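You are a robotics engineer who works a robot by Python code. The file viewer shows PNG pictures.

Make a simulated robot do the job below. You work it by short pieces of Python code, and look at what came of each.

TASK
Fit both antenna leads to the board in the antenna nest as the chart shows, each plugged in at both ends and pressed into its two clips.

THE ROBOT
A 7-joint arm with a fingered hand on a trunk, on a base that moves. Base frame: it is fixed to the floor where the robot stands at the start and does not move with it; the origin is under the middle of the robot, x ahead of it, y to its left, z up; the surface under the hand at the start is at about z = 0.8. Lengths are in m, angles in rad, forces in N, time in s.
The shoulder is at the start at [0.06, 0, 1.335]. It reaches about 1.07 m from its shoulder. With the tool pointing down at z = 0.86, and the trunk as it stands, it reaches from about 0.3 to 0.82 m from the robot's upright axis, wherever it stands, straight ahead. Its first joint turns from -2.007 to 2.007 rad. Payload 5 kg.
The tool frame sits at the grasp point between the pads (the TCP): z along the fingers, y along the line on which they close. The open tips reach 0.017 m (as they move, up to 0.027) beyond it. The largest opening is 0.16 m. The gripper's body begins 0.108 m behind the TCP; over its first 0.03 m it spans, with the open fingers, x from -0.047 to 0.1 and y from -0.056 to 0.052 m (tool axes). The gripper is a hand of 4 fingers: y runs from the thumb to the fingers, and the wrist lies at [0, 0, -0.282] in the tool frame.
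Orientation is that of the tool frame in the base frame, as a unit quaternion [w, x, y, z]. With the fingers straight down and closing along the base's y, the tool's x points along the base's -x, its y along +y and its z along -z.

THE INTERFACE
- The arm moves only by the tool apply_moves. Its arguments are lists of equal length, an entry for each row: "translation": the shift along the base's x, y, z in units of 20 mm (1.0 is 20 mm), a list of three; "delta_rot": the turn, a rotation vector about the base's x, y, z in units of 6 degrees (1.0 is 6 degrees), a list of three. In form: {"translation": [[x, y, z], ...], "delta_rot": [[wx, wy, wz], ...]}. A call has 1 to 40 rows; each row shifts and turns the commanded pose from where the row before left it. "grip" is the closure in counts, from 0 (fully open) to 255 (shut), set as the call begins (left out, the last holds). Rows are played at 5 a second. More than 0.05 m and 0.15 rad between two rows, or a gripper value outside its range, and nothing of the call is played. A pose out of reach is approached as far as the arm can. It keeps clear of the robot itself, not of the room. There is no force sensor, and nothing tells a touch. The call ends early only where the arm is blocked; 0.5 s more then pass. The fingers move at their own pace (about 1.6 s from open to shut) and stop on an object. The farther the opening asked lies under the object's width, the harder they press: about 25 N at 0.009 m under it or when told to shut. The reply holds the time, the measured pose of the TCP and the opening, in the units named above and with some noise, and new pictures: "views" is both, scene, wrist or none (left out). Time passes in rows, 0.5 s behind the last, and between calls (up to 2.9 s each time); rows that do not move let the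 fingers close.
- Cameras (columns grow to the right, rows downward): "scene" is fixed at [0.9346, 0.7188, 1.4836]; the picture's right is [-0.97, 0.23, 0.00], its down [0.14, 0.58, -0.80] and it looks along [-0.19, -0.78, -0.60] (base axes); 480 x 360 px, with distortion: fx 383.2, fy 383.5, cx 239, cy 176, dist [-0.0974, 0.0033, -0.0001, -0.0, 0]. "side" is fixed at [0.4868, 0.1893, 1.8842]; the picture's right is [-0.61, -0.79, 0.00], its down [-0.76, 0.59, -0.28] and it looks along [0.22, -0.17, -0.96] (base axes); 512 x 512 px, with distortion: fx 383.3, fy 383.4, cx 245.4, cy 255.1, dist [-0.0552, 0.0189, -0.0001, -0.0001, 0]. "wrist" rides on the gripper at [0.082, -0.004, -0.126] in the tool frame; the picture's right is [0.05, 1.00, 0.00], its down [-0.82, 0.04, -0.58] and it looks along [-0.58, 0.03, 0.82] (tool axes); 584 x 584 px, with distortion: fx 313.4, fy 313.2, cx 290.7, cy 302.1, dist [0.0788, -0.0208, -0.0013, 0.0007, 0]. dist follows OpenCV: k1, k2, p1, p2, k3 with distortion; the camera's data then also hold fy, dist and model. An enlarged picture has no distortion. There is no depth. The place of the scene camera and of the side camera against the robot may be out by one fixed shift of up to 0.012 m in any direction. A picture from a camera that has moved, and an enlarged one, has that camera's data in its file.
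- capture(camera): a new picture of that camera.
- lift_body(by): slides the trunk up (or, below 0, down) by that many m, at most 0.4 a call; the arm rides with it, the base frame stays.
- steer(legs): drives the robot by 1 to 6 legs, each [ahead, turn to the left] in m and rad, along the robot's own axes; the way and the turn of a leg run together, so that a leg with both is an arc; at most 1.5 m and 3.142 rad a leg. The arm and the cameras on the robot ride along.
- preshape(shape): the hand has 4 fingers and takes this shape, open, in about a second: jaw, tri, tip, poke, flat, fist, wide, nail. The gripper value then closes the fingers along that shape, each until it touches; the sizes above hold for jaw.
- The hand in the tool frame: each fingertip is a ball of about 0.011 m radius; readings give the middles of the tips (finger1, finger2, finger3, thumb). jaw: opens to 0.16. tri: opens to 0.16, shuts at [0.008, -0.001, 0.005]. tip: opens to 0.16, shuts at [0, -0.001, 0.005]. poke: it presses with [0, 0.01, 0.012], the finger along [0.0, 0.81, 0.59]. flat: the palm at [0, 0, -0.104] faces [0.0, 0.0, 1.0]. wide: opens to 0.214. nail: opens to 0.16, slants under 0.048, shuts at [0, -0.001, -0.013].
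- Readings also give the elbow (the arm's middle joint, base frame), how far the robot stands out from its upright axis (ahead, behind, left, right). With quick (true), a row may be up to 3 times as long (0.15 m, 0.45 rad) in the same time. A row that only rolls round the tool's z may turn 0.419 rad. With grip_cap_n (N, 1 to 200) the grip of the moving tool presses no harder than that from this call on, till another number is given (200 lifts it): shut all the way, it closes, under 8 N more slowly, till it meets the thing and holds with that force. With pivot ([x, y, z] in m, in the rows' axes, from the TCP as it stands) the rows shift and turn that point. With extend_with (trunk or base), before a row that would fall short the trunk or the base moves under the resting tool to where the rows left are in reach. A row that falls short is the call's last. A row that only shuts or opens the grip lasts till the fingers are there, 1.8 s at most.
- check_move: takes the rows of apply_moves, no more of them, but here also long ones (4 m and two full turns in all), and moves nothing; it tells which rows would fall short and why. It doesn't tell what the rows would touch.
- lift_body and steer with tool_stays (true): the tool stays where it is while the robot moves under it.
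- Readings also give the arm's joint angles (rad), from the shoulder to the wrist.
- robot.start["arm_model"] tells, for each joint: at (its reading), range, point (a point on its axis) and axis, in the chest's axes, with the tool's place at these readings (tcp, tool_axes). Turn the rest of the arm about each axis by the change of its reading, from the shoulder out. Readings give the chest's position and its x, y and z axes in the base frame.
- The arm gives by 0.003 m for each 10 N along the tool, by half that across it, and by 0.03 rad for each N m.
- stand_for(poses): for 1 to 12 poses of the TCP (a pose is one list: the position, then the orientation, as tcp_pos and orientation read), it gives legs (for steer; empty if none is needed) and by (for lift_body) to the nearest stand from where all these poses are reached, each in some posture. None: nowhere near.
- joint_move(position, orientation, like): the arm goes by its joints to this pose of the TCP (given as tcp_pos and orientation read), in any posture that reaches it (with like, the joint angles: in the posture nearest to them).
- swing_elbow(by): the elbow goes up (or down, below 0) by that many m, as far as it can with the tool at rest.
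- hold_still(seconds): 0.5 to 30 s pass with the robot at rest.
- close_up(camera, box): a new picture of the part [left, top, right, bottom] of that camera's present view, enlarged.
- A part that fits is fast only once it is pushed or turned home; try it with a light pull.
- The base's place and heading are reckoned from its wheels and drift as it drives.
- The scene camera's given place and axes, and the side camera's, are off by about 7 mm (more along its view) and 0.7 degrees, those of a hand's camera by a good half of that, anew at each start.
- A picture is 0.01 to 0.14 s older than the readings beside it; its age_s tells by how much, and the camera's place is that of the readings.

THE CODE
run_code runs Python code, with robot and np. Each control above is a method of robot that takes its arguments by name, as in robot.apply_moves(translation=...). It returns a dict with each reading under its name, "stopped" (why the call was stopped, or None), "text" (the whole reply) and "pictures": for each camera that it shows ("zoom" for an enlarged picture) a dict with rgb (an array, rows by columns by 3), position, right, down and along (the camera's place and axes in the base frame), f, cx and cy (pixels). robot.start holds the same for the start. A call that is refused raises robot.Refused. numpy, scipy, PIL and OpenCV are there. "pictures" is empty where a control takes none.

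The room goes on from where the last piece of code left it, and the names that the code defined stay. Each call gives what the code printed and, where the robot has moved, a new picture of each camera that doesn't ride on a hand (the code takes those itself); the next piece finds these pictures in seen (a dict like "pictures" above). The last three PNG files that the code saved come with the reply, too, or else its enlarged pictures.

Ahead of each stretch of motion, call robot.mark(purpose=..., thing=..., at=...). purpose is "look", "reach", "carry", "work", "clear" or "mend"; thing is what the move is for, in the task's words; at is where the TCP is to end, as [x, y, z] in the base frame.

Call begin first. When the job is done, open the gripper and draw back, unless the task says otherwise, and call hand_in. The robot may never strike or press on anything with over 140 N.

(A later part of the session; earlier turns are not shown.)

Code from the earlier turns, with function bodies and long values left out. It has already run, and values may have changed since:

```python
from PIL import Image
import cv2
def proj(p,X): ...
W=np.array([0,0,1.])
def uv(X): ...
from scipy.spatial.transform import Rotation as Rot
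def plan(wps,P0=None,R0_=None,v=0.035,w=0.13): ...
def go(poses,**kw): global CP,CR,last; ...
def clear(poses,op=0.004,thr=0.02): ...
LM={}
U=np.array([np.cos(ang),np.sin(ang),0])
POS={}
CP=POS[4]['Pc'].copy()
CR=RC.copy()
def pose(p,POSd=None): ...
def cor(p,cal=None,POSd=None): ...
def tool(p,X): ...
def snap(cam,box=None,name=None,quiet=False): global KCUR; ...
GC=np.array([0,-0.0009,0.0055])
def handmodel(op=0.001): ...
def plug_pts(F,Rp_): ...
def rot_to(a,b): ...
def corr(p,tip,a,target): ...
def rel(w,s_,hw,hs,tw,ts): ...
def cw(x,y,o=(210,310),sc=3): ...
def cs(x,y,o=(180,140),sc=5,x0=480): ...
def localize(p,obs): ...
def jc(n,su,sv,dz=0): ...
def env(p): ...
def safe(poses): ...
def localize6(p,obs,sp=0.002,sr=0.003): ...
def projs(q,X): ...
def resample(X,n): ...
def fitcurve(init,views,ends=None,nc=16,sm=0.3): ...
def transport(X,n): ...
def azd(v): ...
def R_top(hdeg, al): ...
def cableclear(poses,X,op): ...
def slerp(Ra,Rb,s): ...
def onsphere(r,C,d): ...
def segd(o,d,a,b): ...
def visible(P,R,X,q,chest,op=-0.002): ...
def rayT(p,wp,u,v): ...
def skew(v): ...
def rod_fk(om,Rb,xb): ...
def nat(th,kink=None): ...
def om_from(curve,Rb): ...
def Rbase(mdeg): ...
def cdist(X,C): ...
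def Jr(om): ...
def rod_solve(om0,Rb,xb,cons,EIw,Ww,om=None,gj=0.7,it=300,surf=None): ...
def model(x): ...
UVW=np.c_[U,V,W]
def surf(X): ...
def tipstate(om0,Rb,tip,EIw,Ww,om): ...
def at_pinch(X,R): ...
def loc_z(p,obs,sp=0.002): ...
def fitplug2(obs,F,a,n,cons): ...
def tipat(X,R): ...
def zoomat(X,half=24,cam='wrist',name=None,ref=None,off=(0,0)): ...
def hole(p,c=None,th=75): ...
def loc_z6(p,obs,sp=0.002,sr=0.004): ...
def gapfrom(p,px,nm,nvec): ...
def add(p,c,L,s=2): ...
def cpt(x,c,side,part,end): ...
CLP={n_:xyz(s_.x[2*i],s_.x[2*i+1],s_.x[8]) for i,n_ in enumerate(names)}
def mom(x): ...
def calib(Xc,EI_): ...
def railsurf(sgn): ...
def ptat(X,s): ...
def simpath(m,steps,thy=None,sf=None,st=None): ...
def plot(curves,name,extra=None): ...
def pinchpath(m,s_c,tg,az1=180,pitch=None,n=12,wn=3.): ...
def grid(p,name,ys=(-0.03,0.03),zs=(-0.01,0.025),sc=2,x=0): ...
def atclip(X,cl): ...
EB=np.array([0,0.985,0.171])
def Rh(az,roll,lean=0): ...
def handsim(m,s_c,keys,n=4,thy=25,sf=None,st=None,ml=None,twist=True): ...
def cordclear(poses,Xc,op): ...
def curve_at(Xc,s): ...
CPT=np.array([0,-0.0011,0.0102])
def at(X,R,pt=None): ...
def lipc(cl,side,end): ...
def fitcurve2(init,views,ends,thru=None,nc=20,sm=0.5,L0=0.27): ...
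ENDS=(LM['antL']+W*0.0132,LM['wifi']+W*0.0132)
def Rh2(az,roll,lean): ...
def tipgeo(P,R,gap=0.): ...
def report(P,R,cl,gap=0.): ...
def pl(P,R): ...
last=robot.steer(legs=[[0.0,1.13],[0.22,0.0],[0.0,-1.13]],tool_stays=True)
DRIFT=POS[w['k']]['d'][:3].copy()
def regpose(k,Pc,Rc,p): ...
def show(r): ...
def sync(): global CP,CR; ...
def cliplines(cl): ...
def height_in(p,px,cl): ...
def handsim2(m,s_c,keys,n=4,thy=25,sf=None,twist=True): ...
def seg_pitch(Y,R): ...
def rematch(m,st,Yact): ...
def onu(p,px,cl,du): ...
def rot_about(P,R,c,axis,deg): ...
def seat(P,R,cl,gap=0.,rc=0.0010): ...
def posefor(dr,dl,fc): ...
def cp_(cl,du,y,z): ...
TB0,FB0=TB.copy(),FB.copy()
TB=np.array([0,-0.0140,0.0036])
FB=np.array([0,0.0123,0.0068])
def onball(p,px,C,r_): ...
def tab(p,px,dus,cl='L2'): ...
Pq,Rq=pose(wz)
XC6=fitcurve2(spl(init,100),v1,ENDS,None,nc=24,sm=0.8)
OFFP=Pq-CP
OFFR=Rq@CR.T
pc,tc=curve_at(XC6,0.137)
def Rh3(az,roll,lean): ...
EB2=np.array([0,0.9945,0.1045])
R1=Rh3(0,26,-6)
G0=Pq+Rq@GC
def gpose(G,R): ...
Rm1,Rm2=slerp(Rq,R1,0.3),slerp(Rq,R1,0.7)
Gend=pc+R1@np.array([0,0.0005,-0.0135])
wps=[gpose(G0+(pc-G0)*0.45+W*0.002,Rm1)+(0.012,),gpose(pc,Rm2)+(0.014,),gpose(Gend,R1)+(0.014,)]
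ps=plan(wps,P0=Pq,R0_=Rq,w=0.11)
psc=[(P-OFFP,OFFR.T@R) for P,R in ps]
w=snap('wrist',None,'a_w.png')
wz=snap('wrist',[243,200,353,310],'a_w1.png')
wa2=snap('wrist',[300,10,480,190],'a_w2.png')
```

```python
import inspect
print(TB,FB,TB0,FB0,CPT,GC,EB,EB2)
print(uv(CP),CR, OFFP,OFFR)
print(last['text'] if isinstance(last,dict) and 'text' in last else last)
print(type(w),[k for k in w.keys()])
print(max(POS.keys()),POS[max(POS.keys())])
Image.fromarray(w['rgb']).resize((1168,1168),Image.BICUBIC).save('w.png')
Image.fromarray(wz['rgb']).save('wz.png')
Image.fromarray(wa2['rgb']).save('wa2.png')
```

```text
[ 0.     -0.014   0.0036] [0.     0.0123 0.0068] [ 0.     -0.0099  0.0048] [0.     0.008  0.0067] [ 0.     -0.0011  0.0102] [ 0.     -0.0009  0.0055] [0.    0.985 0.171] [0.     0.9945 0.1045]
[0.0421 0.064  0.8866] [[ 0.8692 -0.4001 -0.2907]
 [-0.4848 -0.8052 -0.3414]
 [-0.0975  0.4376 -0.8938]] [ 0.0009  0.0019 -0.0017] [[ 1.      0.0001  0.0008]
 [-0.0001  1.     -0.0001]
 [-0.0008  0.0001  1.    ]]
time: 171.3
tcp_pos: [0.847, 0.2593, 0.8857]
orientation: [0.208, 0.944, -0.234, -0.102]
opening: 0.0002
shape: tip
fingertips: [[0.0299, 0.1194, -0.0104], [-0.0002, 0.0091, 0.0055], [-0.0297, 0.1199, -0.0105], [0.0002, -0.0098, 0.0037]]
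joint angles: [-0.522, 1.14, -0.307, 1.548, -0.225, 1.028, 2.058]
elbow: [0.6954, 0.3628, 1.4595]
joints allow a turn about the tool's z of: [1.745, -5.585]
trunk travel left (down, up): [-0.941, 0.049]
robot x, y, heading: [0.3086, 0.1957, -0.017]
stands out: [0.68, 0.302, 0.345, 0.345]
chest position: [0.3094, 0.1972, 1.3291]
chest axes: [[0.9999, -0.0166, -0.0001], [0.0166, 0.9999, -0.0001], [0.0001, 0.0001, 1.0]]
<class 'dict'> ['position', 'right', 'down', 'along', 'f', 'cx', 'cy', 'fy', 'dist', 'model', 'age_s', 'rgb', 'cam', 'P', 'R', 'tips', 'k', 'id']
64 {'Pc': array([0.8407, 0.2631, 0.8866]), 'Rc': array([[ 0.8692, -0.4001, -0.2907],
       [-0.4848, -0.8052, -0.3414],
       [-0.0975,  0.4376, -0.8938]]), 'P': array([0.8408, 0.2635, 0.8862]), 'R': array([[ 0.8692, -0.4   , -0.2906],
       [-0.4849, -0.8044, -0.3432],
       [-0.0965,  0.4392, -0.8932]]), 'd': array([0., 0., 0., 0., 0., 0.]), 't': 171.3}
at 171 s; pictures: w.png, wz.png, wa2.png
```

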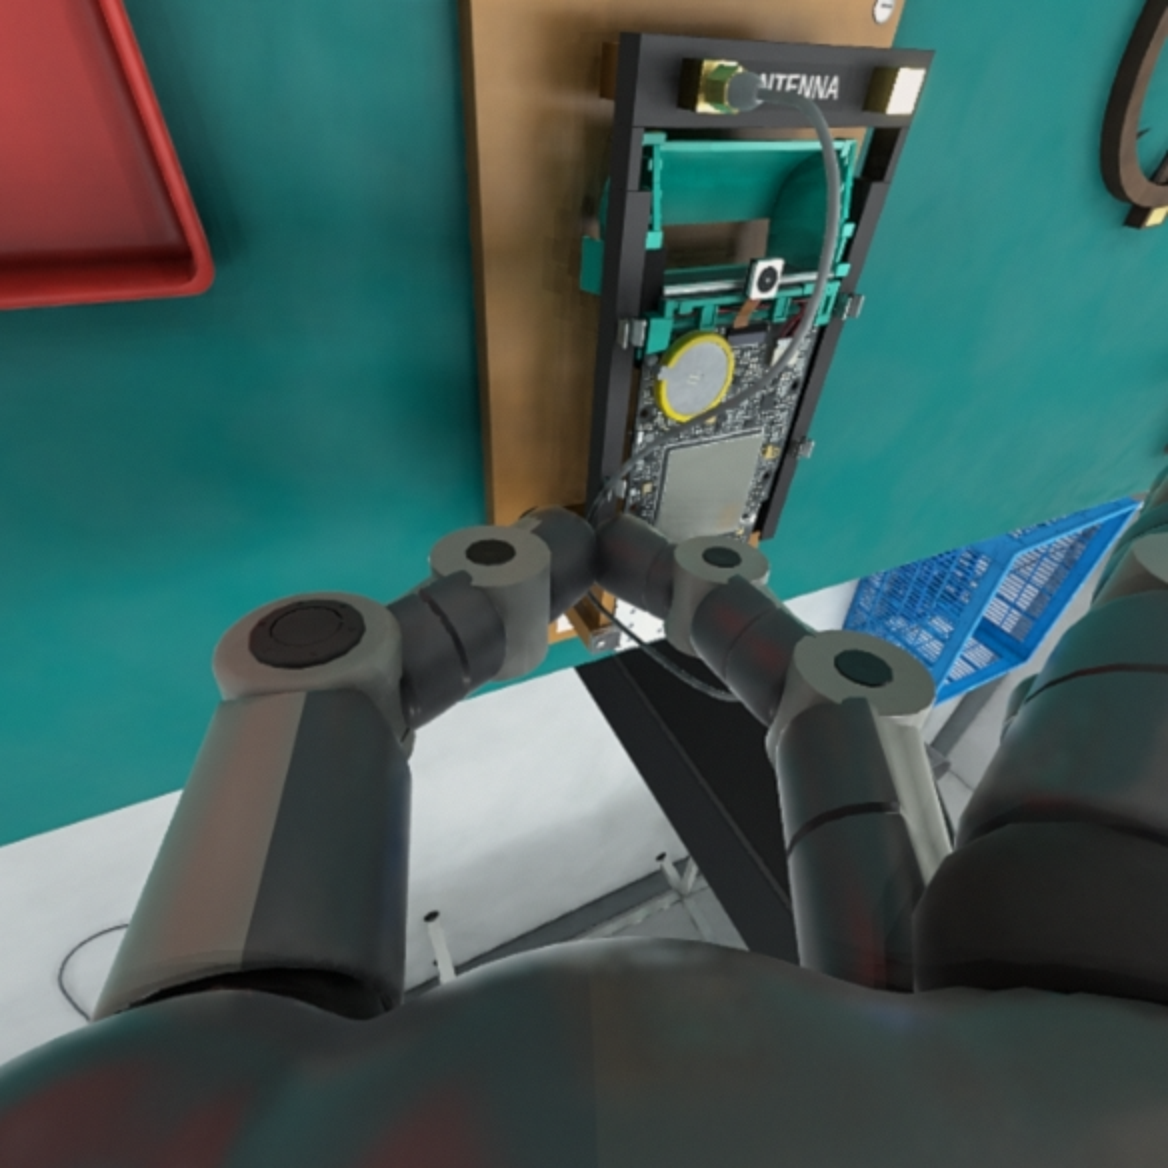

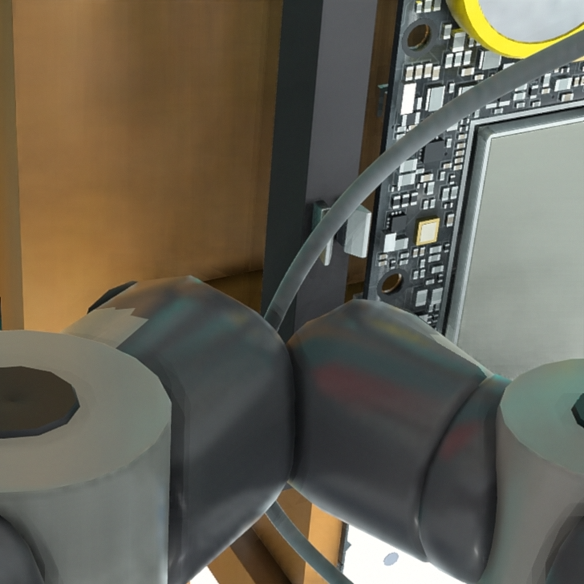

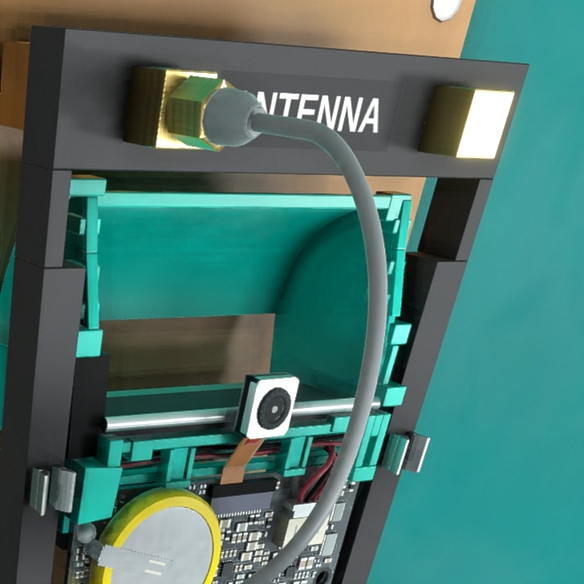

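```python
print({k:uv(v) for k,v in LM.items()})
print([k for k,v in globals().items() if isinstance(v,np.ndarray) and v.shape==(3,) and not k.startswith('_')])
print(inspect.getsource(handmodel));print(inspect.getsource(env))
for k in range(56,65): print(k,(POS[k]['d'][:3]*1e3).round(2),((POS[k]['P']+POS[k]['d'][:3]-POS[k]['Pc'])*1e3).round(2),np.degrees(POS[k]['d'][3:]).round(2))
```

```text
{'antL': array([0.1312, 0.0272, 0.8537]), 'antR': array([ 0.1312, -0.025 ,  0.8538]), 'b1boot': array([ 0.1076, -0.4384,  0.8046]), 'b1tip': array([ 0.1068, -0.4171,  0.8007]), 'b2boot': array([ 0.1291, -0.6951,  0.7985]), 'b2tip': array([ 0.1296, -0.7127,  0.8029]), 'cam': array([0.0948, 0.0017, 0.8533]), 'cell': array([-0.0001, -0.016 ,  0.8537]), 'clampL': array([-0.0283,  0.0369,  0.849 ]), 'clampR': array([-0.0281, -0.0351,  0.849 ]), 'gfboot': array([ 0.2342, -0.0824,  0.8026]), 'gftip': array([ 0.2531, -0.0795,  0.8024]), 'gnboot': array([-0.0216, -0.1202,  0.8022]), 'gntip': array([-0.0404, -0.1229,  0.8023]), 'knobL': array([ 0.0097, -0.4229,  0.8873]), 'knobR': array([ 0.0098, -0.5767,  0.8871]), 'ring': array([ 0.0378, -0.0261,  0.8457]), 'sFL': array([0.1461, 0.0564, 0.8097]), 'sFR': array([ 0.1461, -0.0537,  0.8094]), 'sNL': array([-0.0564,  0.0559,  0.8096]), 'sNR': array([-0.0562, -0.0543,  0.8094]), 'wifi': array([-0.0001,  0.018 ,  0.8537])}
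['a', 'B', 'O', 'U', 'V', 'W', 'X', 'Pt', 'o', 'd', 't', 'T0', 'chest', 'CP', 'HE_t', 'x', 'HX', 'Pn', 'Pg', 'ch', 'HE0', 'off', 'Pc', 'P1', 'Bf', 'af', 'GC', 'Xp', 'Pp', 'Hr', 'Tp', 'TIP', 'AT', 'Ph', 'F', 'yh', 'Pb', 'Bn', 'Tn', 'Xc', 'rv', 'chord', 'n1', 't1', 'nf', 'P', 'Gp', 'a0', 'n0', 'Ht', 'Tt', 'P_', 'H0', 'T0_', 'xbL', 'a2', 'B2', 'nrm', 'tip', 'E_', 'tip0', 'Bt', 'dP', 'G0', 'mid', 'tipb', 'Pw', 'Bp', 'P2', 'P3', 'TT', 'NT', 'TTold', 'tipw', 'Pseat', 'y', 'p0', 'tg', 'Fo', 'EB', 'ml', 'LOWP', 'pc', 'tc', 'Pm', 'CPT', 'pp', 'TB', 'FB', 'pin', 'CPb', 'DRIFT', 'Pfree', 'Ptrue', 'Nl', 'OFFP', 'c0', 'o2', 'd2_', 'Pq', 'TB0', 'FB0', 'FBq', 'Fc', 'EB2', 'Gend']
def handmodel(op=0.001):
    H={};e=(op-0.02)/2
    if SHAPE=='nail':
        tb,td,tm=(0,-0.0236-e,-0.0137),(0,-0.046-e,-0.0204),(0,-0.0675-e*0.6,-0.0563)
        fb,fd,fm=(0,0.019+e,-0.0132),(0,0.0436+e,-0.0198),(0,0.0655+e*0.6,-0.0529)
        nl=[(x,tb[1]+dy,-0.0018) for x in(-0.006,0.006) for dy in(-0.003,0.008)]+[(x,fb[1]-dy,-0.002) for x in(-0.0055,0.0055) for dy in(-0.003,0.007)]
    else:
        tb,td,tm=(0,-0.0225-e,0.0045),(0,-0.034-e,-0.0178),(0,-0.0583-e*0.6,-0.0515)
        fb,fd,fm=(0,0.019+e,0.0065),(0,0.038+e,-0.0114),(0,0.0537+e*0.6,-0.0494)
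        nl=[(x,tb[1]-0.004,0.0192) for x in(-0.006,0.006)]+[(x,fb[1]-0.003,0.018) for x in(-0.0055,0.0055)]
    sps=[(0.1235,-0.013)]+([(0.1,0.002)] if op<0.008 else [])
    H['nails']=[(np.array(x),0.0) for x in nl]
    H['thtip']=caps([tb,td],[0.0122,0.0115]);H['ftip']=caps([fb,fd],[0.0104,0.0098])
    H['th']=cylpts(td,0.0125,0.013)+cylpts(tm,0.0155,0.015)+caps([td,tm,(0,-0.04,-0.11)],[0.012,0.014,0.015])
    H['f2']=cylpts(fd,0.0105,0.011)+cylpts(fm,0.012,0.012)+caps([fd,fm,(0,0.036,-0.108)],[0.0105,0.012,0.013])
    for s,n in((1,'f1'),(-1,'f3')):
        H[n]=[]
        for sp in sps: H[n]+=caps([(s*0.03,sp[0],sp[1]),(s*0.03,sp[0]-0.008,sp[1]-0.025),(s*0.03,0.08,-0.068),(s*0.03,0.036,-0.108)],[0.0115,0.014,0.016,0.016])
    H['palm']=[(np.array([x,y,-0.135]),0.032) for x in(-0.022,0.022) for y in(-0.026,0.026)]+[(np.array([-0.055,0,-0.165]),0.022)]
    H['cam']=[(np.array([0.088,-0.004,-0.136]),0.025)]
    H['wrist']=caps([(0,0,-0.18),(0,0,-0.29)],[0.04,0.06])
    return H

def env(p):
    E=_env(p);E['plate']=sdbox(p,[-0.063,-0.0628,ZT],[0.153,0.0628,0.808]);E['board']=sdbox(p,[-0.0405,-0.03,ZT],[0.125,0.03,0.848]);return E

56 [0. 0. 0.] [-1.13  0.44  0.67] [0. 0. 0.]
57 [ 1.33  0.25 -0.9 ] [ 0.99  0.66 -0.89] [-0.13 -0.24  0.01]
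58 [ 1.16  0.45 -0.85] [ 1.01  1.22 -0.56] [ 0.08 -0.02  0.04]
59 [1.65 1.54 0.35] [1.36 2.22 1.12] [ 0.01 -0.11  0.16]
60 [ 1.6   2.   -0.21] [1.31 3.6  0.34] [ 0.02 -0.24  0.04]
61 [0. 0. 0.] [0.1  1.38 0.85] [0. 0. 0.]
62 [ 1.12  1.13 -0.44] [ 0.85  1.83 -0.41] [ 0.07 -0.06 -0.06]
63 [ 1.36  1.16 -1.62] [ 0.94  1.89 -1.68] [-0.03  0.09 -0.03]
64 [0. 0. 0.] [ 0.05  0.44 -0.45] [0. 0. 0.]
at 171 s; pictures: none, as the robot has not moved
```

```python
TB=np.array([0,-0.0095,0.0045]);FB=np.array([0,0.009,0.0067])
zc=zoomat(LM['cam'],16);za=zoomat(LM['antR'],16);z1=zoomat(CLP['L1']+W*0.003,16);z2=zoomat(CLP['L2']+W*0.003,16);z3=zoomat(CLP['R1']+W*0.003,16);z4=zoomat(CLP['R2']+W*0.003,16)
def marks(p,Xs,col=(255,0,0),r=3,im=None):
    im=p['rgb'].copy() if im is None else im
    q=cor(p)
    for X in Xs:
        a=proj(q,X);cv2.circle(im,tuple(np.round(a*16).astype(int)),r*16,col,1,cv2.LINE_AA,4)
    return im
def lips(cl): return [lipc(cl,s,e) for s in(-1,1) for e in(-1,1)]
ims=[marks(zc,[LM['cam']]),marks(za,[LM['antR']]),marks(z1,lips('L1')),marks(z2,lips('L2')),marks(z3,lips('R1')),marks(z4,lips('R2'))]
print([i.shape for i in ims])
Image.fromarray(np.vstack([np.hstack(ims[:3]),np.hstack(ims[3:])])).save('m.png')
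```

```text
[(584, 584, 3), (584, 584, 3), (584, 584, 3), (584, 584, 3), (584, 584, 3), (584, 584, 3)]
at 171 s; pictures: m.png
```

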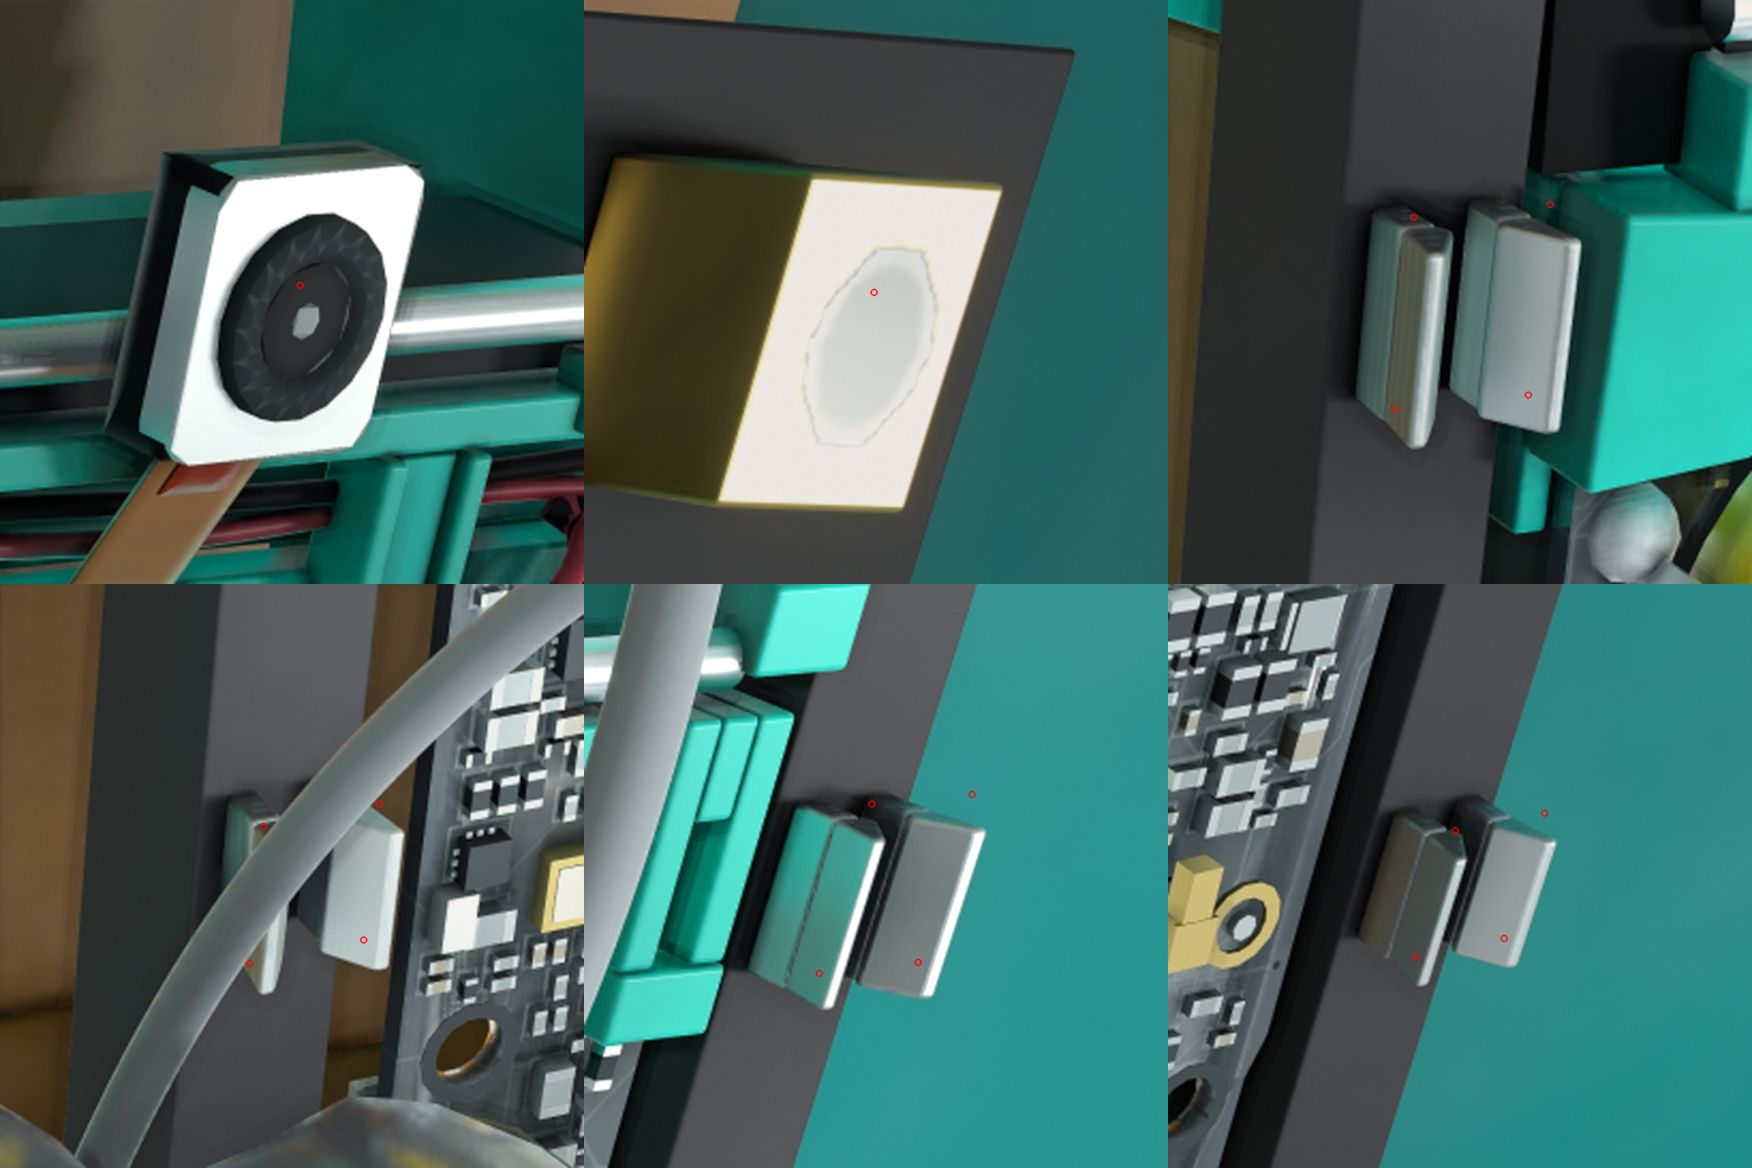

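```python
obs=[(LM['cam'],(306,321),zc,3),(LM['antR'],(286,346),za,3),
 (lipc('L1',1,1),(272,255),z1,4),(lipc('L1',1,-1),(249,441),z1,4),(lipc('L1',-1,1),(406,242),z1,4),(lipc('L1',-1,-1),(385,427),z1,4),
 (lipc('L2',1,-1),(264,404),z2,3),(lipc('L2',-1,1),(397,249),z2,3),(lipc('L2',-1,-1),(381,380),z2,3),
 (lipc('R1',1,1),(293,259),z3,4),(lipc('R1',1,-1),(242,419),z3,4),(lipc('R1',-1,1),(396,249),z3,4),(lipc('R1',-1,-1),(343,408),z3,4),
 (lipc('R2',1,1),(293,272),z4,4),(lipc('R2',1,-1),(255,398),z4,4),(lipc('R2',-1,1),(383,259),z4,4),(lipc('R2',-1,-1),(343,378),z4,4)]
loc_z6(w,obs)
P,R=pose(w);print('off',((P-CP)*1e3).round(2),np.degrees(Rot.from_matrix(R@CR.T).as_rotvec()).round(2))
print('seat',seat(P,R,'L2'));report(P,R,'L2')
for s in (0.125,0.13,0.135,0.14,0.145,0.15):
    X,t=curve_at(XC6,s);print(s,(tool(w,X)*1e3).round(1),(R.T@t).round(2),((uv(X)-uv(CLP['L2']))*1e3).round(1))
im=marks(wz,[curve_at(XC6,s)[0] for s in np.arange(0.09,0.2,0.005)]);Image.fromarray(im).save('m.png')
```

```text
loc [ 1.25  0.35 -0.18 -3.05 -3.79  1.86] [ 1.7  0.7  1.2  0.2 -1.3 -0.5 -0.3  0.7 -1.1 -0.5 -1.3  0.5  1.5  0.1  0.1 -1.2  0.2  0.2 -0.2 -1.  -0.5  0.9 -1.1 -0.9 -1.2  0.9  0.4  0.2  0.2
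 -0.   0.1 -0.9  0.1  0.4]
off [ 1.3   0.8  -0.64] [-0.29 -0.22  0.12]
seat [21.8 28.8]
 thumb-rail 32.9 thumb-clip 30.4 finger-rail 30.9 finger-clip 27.1 | finger ctr [ 3.8 16.8 39.1] nail [ 8.6 12.8 27.3] thumbnail [ 8.3 30.2 17.5]
0.125 [10.1  0.6 16.1] [-0.88 -0.32  0.35] [12.9 19.8 26. ]
0.13 [ 5.7 -0.9 17.8] [-0.91 -0.29  0.31] [ 8.2 20.7 24.3]
0.135 [ 1.  -2.2 19.2] [-0.94 -0.23  0.24] [ 3.5 21.4 22.9]
0.14 [-3.8 -3.1 20.2] [-0.98 -0.1   0.15] [-1.4 21.9 22. ]
0.145 [-8.8 -3.2 20.7] [-1.    0.07  0.03] [-6.4 21.9 22. ]
0.15 [-13.7  -2.3  20.5] [-0.95  0.28 -0.15] [-11.3  21.4  23.1]
at 171 s; pictures: m.png
```

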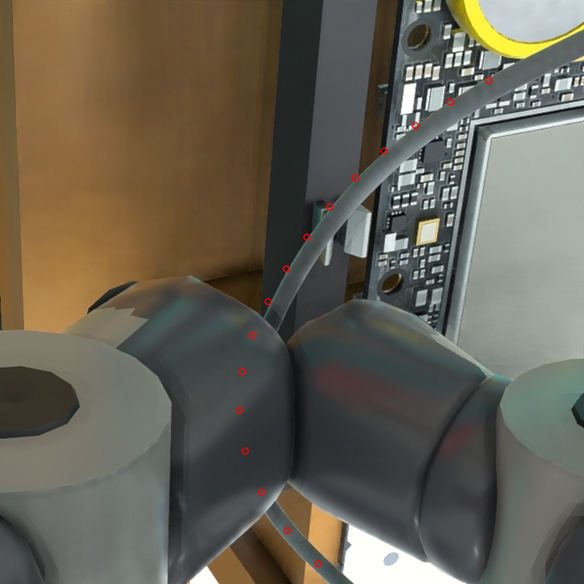

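```python
def seat_tool(rc=0.0010):
    a_,b_=FB[1:],TB[1:];D=np.linalg.norm(b_-a_);e=(b_-a_)/D;r1,r2=0.0104+rc,0.0122+rc
    x=(r1*r1-r2*r2+D*D)/(2*D);h=np.sqrt(max(r1*r1-x*x,0));n_=np.array([e[1],-e[0]]);n_*=np.sign(n_[1]);return np.r_[0,a_+e*x+n_*h]
SP=seat_tool();print(SP)
P,R=pose(w);OFFP=P-CP;OFFR=R@CR.T
def rel(X,cl): return ((uv(X)-uv(CLP[cl]))*1e3).round(1)
print('seat now',rel(P+R@SP,'L2'))
def sp_pose(cl,du,y,z,Rt,pt=None):
    """chain pose that puts the true tool point pt at the clip-relative place"""
    pt=SP if pt is None else pt
    return (cp_(cl,du,y,z)-Rt@pt-OFFP,OFFR.T@Rt)
Ra=Rh3(0,27,-5);Rb=Rh3(0,32,0)
wps=[sp_pose('L2',1.5,22.2,25.5,Ra)+(0.004,),sp_pose('L2',1.0,20.2,20.8,slerp(Ra,Rb,0.2))+(0.003,),sp_pose('L2',-4,-0.3,9.0,Rb)+(0.004,)]
ps=plan(wps);safe(ps);clear([(p+OFFP,r) for p,r in ps],0.001,0.006)
for z in (9,3.25,1):
    Pq=cp_('L2',-4 if z>3 else 1,-0.3,z)-Rb@SP;report(Pq,Rb,'L2')
```

```text
[ 0.     -0.      0.0137]
seat now [ 3.  21.9 28.9]
rows 9 net turn 8.1
clear {('nails', 'board'): (0.0056, 8), ('thtip', 'frame'): (0.0027, 8)}
 thumb-rail 2.6 thumb-clip 0.2 finger-rail 9.3 finger-clip 5.0 | finger ctr [-4.  -4.2 19.7] nail [-10.   -9.2   8.9] thumbnail [-10.    7.1  -2.7]
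 thumb-rail -1.4 thumb-clip -2.1 finger-rail 3.6 finger-clip -0.7 | finger ctr [-4.  -4.2 13.9] nail [-10.   -9.2   3.1] thumbnail [-10.    7.1  -8.5]
 thumb-rail -2.4 thumb-clip -2.3 finger-rail 1.3 finger-clip -2.9 | finger ctr [ 1.  -4.2 11.7] nail [-5.  -9.2  0.9] thumbnail [ -5.    7.1 -10.7]
at 171 s; pictures: scene, side
```

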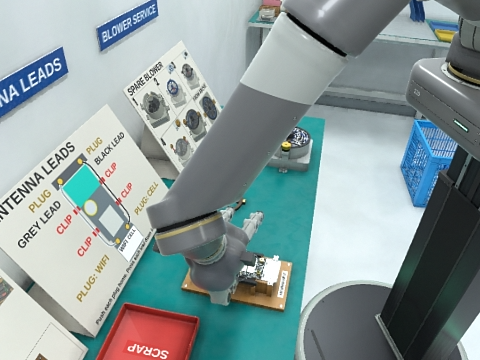

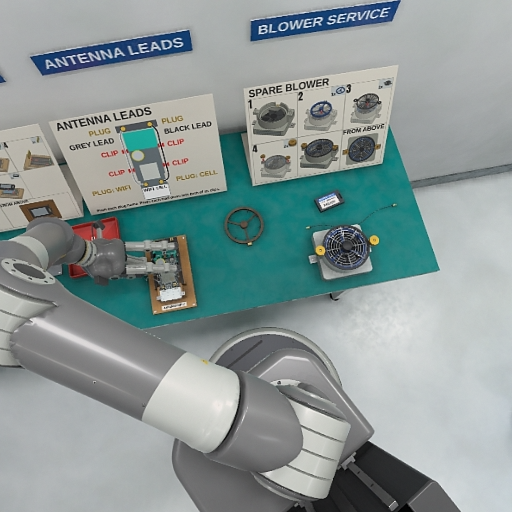

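```python
robot.mark(purpose='work',thing='grey lead, near left clip',at=list(ps[-1][0]-DRIFT))
r=go(ps)
w=snap('wrist',name='w');wz=snap('wrist',[243,200,353,310],'wz');wzz=snap('wrist',[278,238,322,282],'wzz')
```

```text
t 173.5 stopped None uv [0.0326 0.0427 0.8661] err mm [-1.2  0.2  0. ] deg [0.03 0.13 0.14]
 open 0.0002 tips [[0.0296, 0.0934, 0.0035], [-0.0002, 0.0091, 0.0055], [-0.0307, 0.0934, 0.0041], [0.0002, -0.0098, 0.0037]] q [-0.616, 1.201, -0.353, 1.588, -0.274, 0.956, 2.199] elbow [-0.16  0.11  1.44]
pose 65 reading-chain [-1.2  0.2  0. ] cam-chain [-1.7  1.2 -1. ] [0.03 0.13 0.14]
Traceback (most recent call last):
  File "code205", line 4, in <module>
    w=snap('wrist',name='w');wz=snap('wrist',[243,200,353,310],'wz');wzz=snap('wrist',[278,238,322,282],'wzz')
  File "code31", line 39, in snap
    if name: sv(p,name);Z[name]=p
             ~~^^^^^^^^
  File "code1", line 5, in sv
    Image.fromarray(p['rgb']).save(name)
    ~~~~~~~~~~~~~~~~~~~~~~~~~~~~~~^^^^^^
ValueError: unknown file extension:
at 173 s; pictures: scene, side
```

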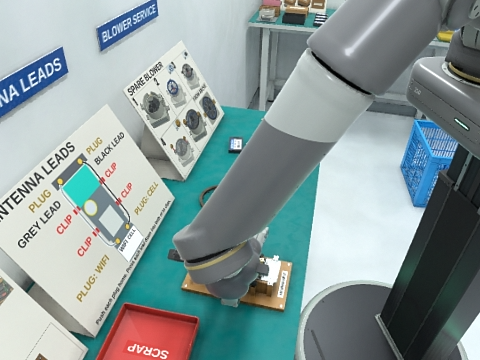

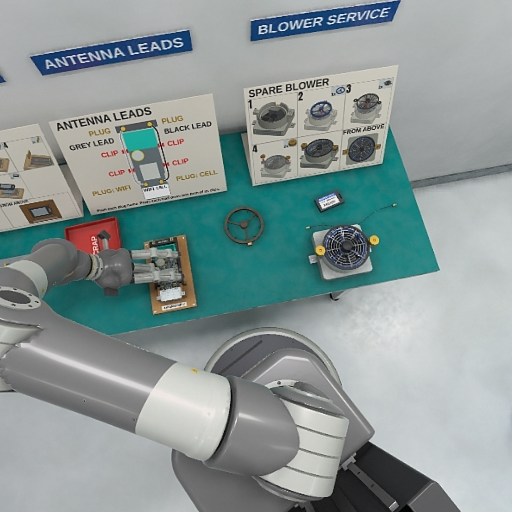

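```python
w=snap('wrist',name='w.png');wz=snap('wrist',[243,200,353,310],'wz.png');wzz=snap('wrist',[278,238,322,282],'wzz.png')
```

```text
w.png wrist id 287 f 313.4 c 290.7 302.1
wz.png wrist id 288 f 1668.3 c 253.6 540.3
wzz.png wrist id 289 f 4164.9 c 168.4 849.7
at 173 s; pictures: w.png, wz.png, wzz.png
```

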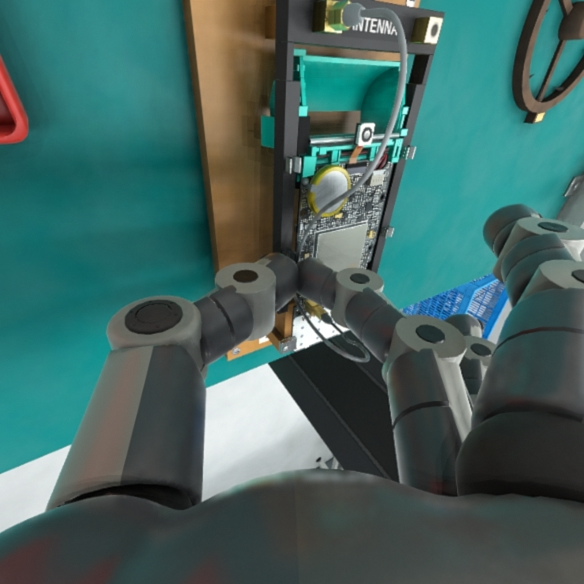

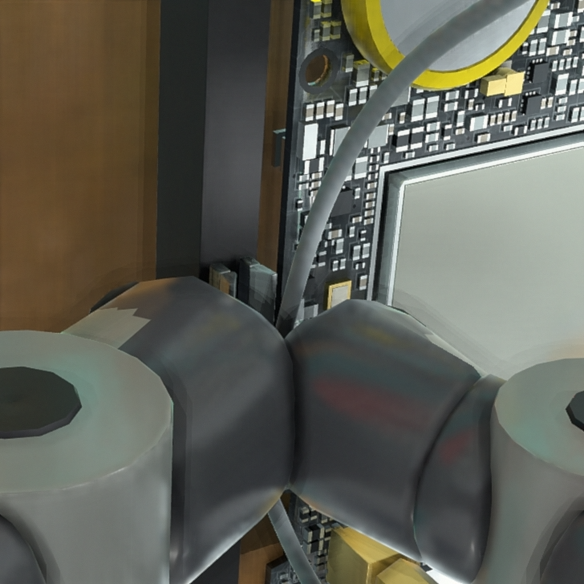

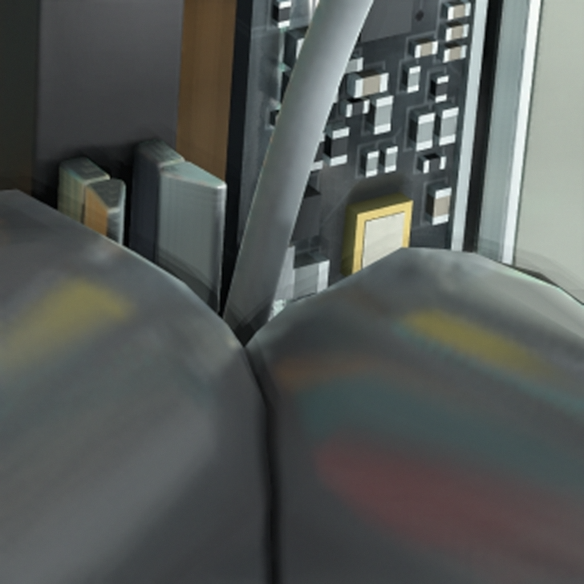

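```python
POS[w['k']]['d']=np.r_[CP+OFFP-POS[w['k']]['P'],POS[64]['d'][3:]]
def locviews(keys,half=16):
    out={};ims=[]
    for k in keys:
        X=CLP[k]+W*0.003 if k in CLP else LM[k]
        z=zoomat(X,half);out[k]=z
        ims.append(marks(z,lips(k) if k in CLP else [X]))
    while len(ims)%3: ims.append(np.zeros_like(ims[0]))
    Image.fromarray(np.vstack([np.hstack(ims[i:i+3]) for i in range(0,len(ims),3)])).save('m.png');return out
LV=locviews(['cam','antR','L1','L2','R1','R2'])
sc_=snap('scene',[180,215,290,298],'sc.png');sd_=snap('side',[135,230,215,310],'sd.png')
```

```text
sc.png scene id 296 f 1626.0 c 257.2 -165.5
sd.png side id 297 f 2434.8 c 705.3 160.9
at 173 s; pictures: m.png, sc.png, sd.png
```

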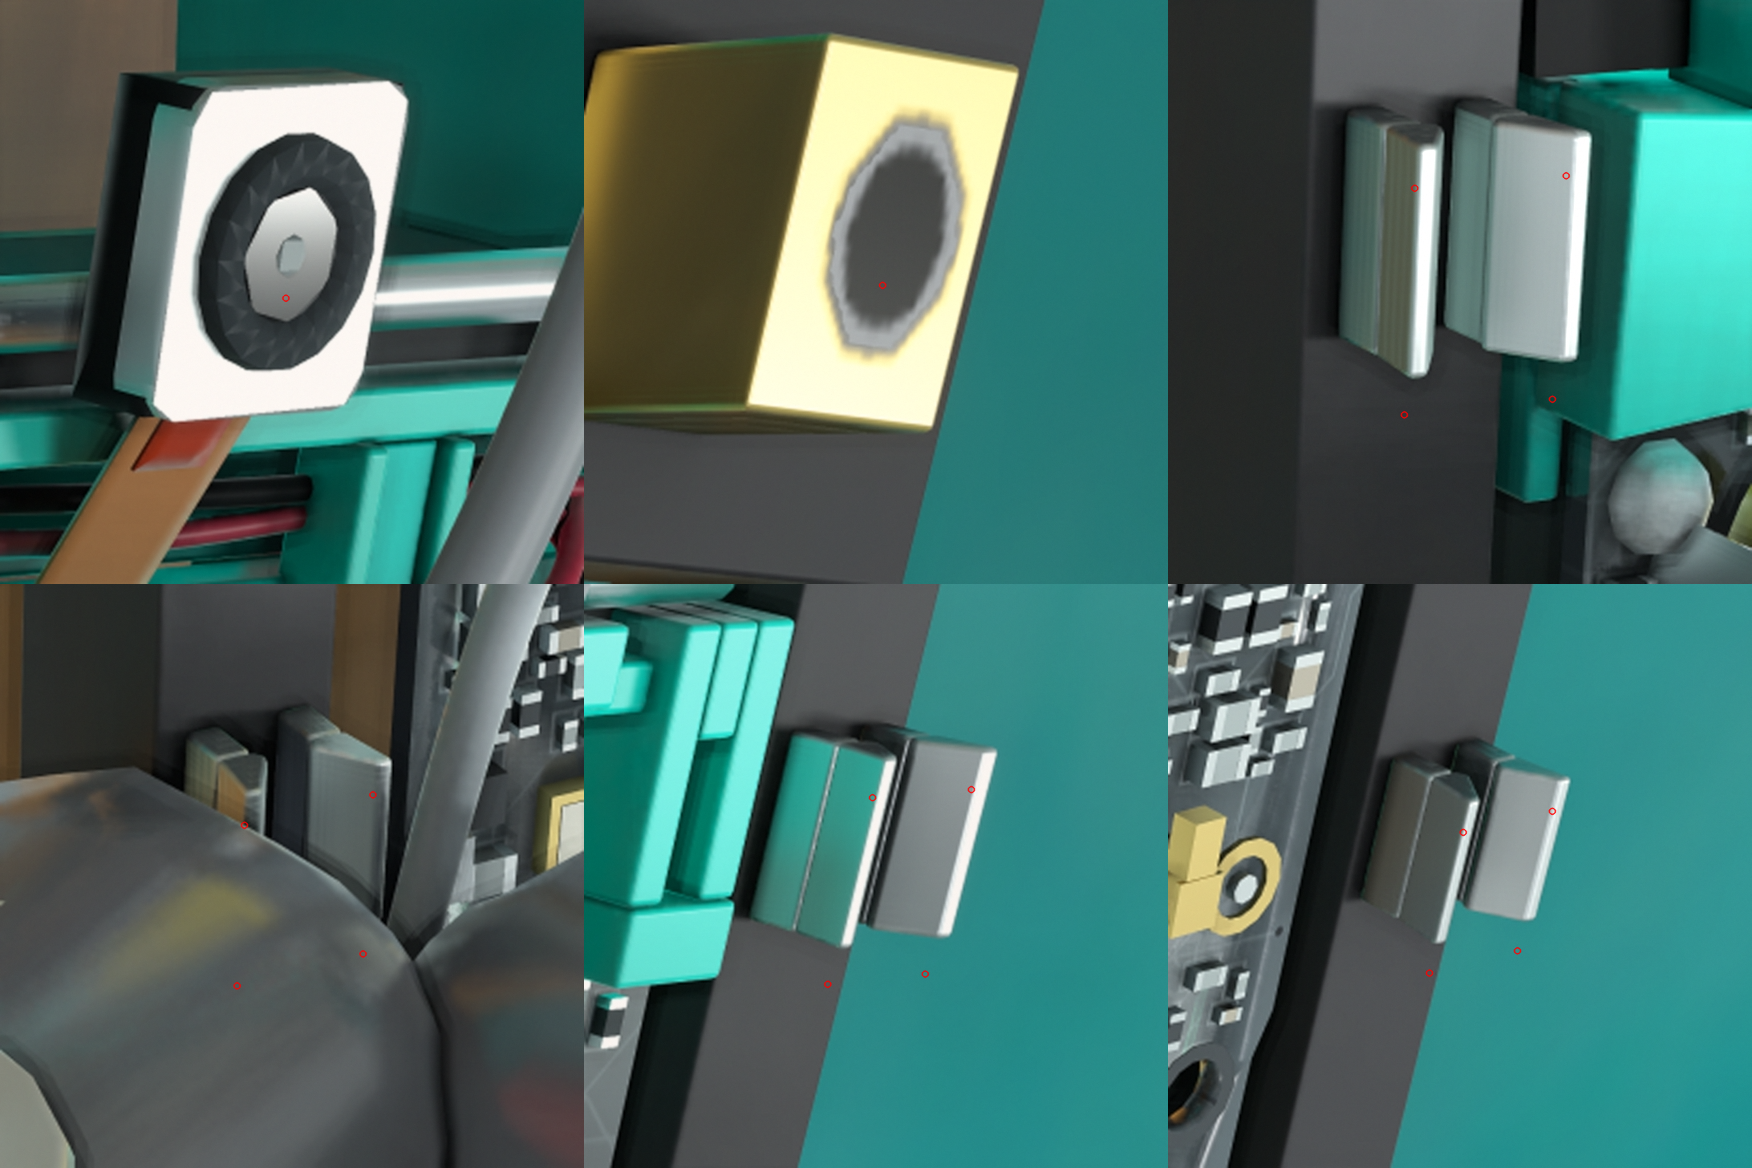

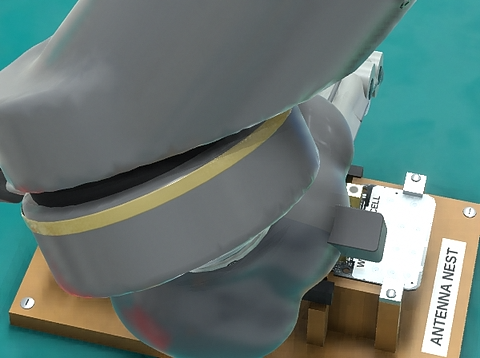

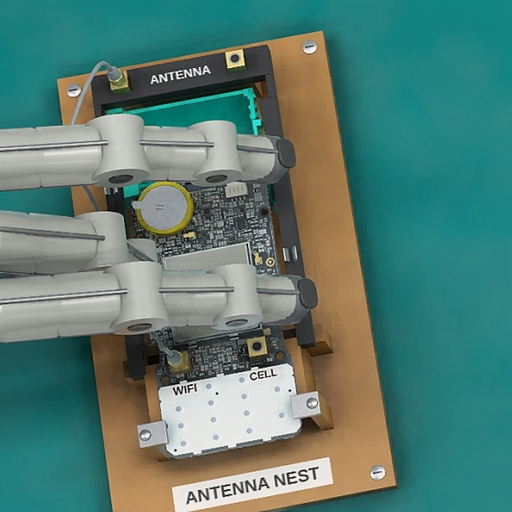

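```python
def lipobs(LV,cl,pts,sg=4):
    """pts: dict (side,end)->mosaic px"""
    return [(lipc(cl,s,e),(p[0]%584,p[1]%584),LV[cl],sg) for (s,e),p in pts.items()]
obs=[(LM['cam'],(290,255),LV['cam'],3),(LM['antR'],(896-584,237),LV['antR'],3)]
obs+=lipobs(LV,'L1',{(1,1):(1432,146),(1,-1):(1418,370),(-1,1):(1583,137),(-1,-1):(1569,355)})
obs+=lipobs(LV,'L2',{(1,1):(257,789),(-1,1):(384,760)},3)
obs+=lipobs(LV,'R1',{(1,1):(889,762),(1,-1):(846,942),(-1,1):(990,753),(-1,-1):(945,932)})
obs+=lipobs(LV,'R2',{(1,1):(1475,801),(1,-1):(1441,938),(-1,1):(1565,781),(-1,-1):(1531,915)})
loc_z6(w,obs)
P,R=pose(w);print('off',((P-CP)*1e3).round(2),np.degrees(Rot.from_matrix(R@CR.T).as_rotvec()).round(2))
print('seat',rel(P+R@SP,'L2'));report(P,R,'L2')
for px in [(250,320),(262,270),(280,200),(305,110),(345,5)]:
    tab(wzz,px,[-4,0,4,8,12,16])
for px in [(277,517),(310,575)]: tab(wz,px,[-22,-18,-14,-10])
im=marks(wzz,[P+R@SP+U*d*1e-3 for d in (0,2,4,6,8)]);Image.fromarray(im).save('m.png')
```

```text
loc [ 1.42  1.6   0.09 -0.8  -4.24 -0.56] [ 3.   0.3  0.6 -0.2 -1.1  0.  -0.2  0.8 -1.  -0.8 -1.   0.8  0.2 -0.4  0.7 -0.8 -0.5 -0.8 -1.   1.1 -1.  -0.5 -1.4  1.   0.5 -0.6  0.5  0.4  0.3
 -0.8  0.   0.7]
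off [ 0.85  1.87 -0.11] [-0.01 -0.19 -0.  ]
seat [-4.9  0.5  9.5]
 thumb-rail 3.5 thumb-clip 1.2 finger-rail 9.8 finger-clip 5.5 | finger ctr [-4.9 -3.5 20.2] nail [ 1.  -8.4  9.3] thumbnail [ 1.   7.9 -2.2]
(250, 320) [[-4.0, -4.5, 3.8], [-0.0, -0.3, 10.0], [4.0, 3.9, 16.2], [8.0, 8.1, 22.3], [12.0, 12.3, 28.5], [16.0, 16.5, 34.7]]
(262, 270) [[-4.0, -7.3, 0.4], [-0.0, -3.0, 6.7], [4.0, 1.3, 13.0], [8.0, 5.7, 19.3], [12.0, 10.0, 25.7], [16.0, 14.3, 32.0]]
(280, 200) [[-4.0, -11.5, -4.8], [0.0, -7.0, 1.8], [4.0, -2.5, 8.4], [8.0, 2.1, 15.0], [12.0, 6.6, 21.6], [16.0, 11.2, 28.1]]
(305, 110) [[-4.0, -17.4, -11.8], [0.0, -12.6, -4.9], [4.0, -7.7, 2.0], [8.0, -2.9, 9.0], [12.0, 1.9, 15.9], [16.0, 6.7, 22.8]]
(345, 5) [[-4.0, -25.3, -20.6], [-0.0, -20.1, -13.2], [4.0, -14.9, -5.9], [8.0, -9.7, 1.5], [12.0, -4.5, 8.8], [16.0, 0.7, 16.2]]
(277, 517) [[-22.0, -0.2, 10.8], [-18.0, 3.1, 15.6], [-14.0, 6.3, 20.4], [-10.0, 9.6, 25.1]]
(310, 575) [[-22.0, 2.3, 21.0], [-18.0, 5.4, 25.4], [-14.0, 8.6, 29.7], [-10.0, 11.8, 34.1]]
at 173 s; pictures: m.png
```

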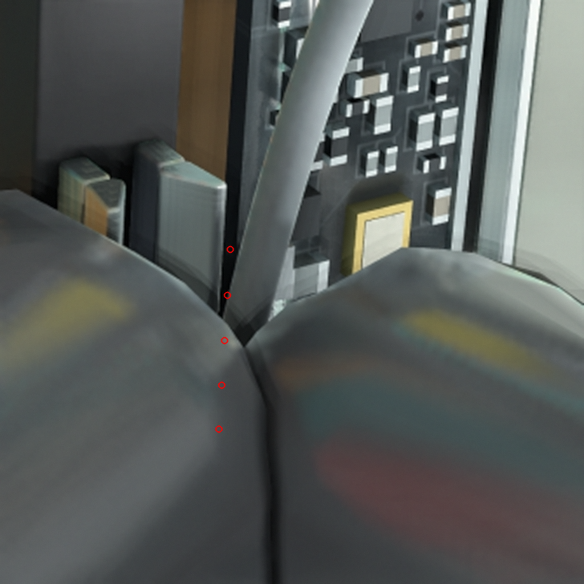

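```python
sdz=snap('side',[140,238,180,298],'sd.png')
wa=snap('wrist',[270,0,510,240],'wa.png')
wb=snap('wrist',[280,280,380,380],'wb.png')
```

```text
sd.png side id 298 f 3254.6 c 983.7 145.7
wa.png wrist id 299 f 787.8 c 51.8 720.5
wb.png wrist id 300 f 1834.2 c 63.8 129.5
at 173 s; pictures: sd.png, wa.png, wb.png
```

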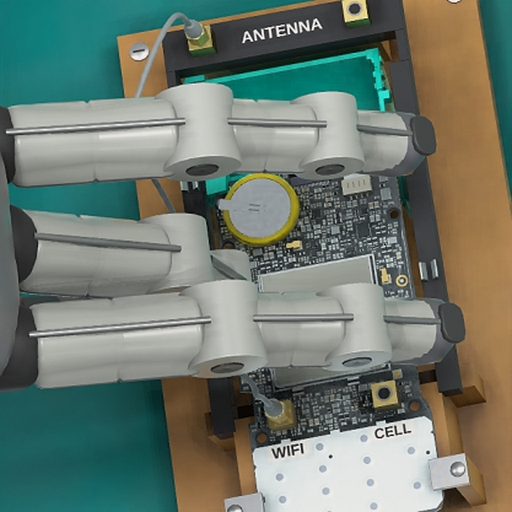

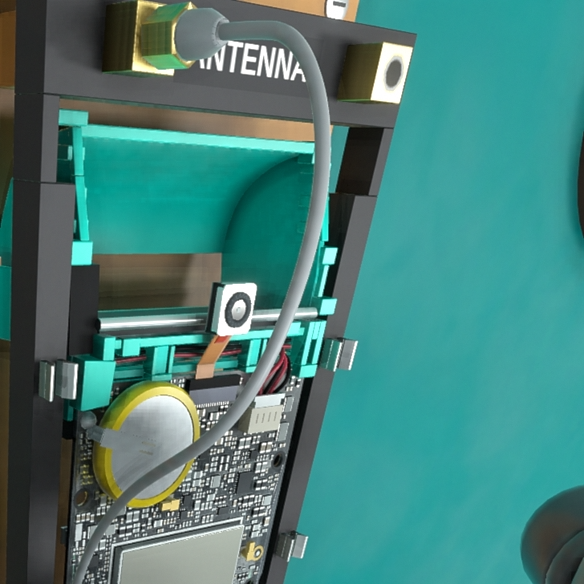

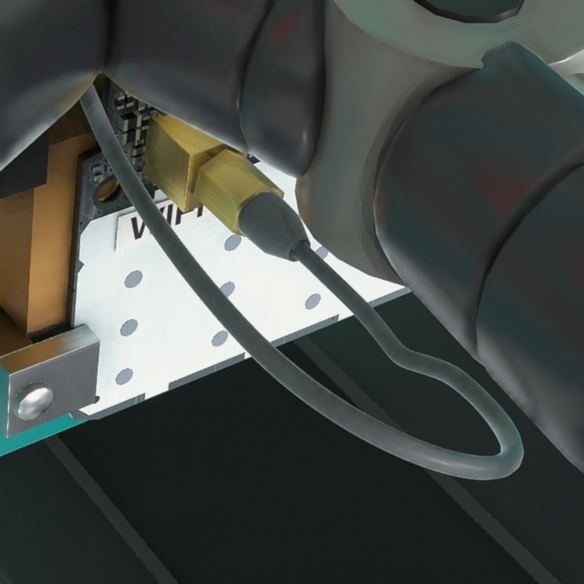

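```python
va=[(235,31),(265,31),(290,41),(308,65),(319,100),(323,150),(318,205),(305,260),(287,315),(266,362),(243,402),(215,435),(185,456),(155,474),(125,499),(100,532),(82,570)]
vz=[(345,5),(305,110),(280,200),(262,270),(250,320)]
vb=[(92,100),(112,150),(140,200),(175,252),(220,305),(275,362),(330,406),(390,442),(440,461),(485,468),(509,456),(508,430),(488,400),(455,375),(425,365),(400,355),(365,316),(330,277)]
vs=[(186,20),(176,16),(166,27),(157,45),(147,67),(137,92),(157,184),(165,197),(172,208),(255,393),(264,402)]
X7=fitcurve2(XC6,[(wa,va),(wzz,vz),(wb,vb),(sdz,vs)],ENDS,thru=[(0.137,P+R@SP,0.002)])
for s in np.arange(0.105,0.175,0.005):
    X,t=curve_at(X7,s);print(round(s,3),rel(X,'L2'),(tool(w,X)*1e3).round(1))
ims=[marks(p,resample(X7,55)[0],r=2) for p in (wa,wzz,wb)]
Image.fromarray(np.hstack(ims)).save('m.png');Image.fromarray(marks(sdz,resample(X7,55)[0],r=1)).resize((1024,1024)).save('m2.png')
```

```text
curve rms 0.62 length 0.2694
0.105 [26.1 -0.2 21. ] [31.   6.7  4.1]
0.11 [22.7 -1.5 17.6] [27.6  6.   7.8]
0.115 [18.9 -2.5 14.5] [23.9  5.2 10.9]
0.12 [14.8 -3.  11.8] [19.7  4.2 13.5]
0.125 [10.1 -2.9  9.9] [15.1  3.1 15. ]
0.13 [ 5.3 -2.   9.2] [10.2  2.  15.2]
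0.135 [ 0.6 -0.6  9.8] [ 5.5  1.1 14. ]
0.14 [-3.7  1.3 11.5] [ 1.3  0.4 11.5]
0.145 [-7.   3.5 14.5] [-2.1  0.1  7.9]
0.15 [-9.   5.8 18.4] [-4.1  0.1  3.3]
0.155 [-10.    8.   22.7] [-5.1  0.5 -1.5]
0.16 [-10.   10.1  27.3] [-5.1  1.2 -6.5]
0.165 [-9.4 12.  31.9] [ -4.6   2.  -11.4]
0.17 [-8.6 13.6 36.5] [ -3.8   3.1 -16.2]
at 173 s; pictures: m.png, m2.png
```

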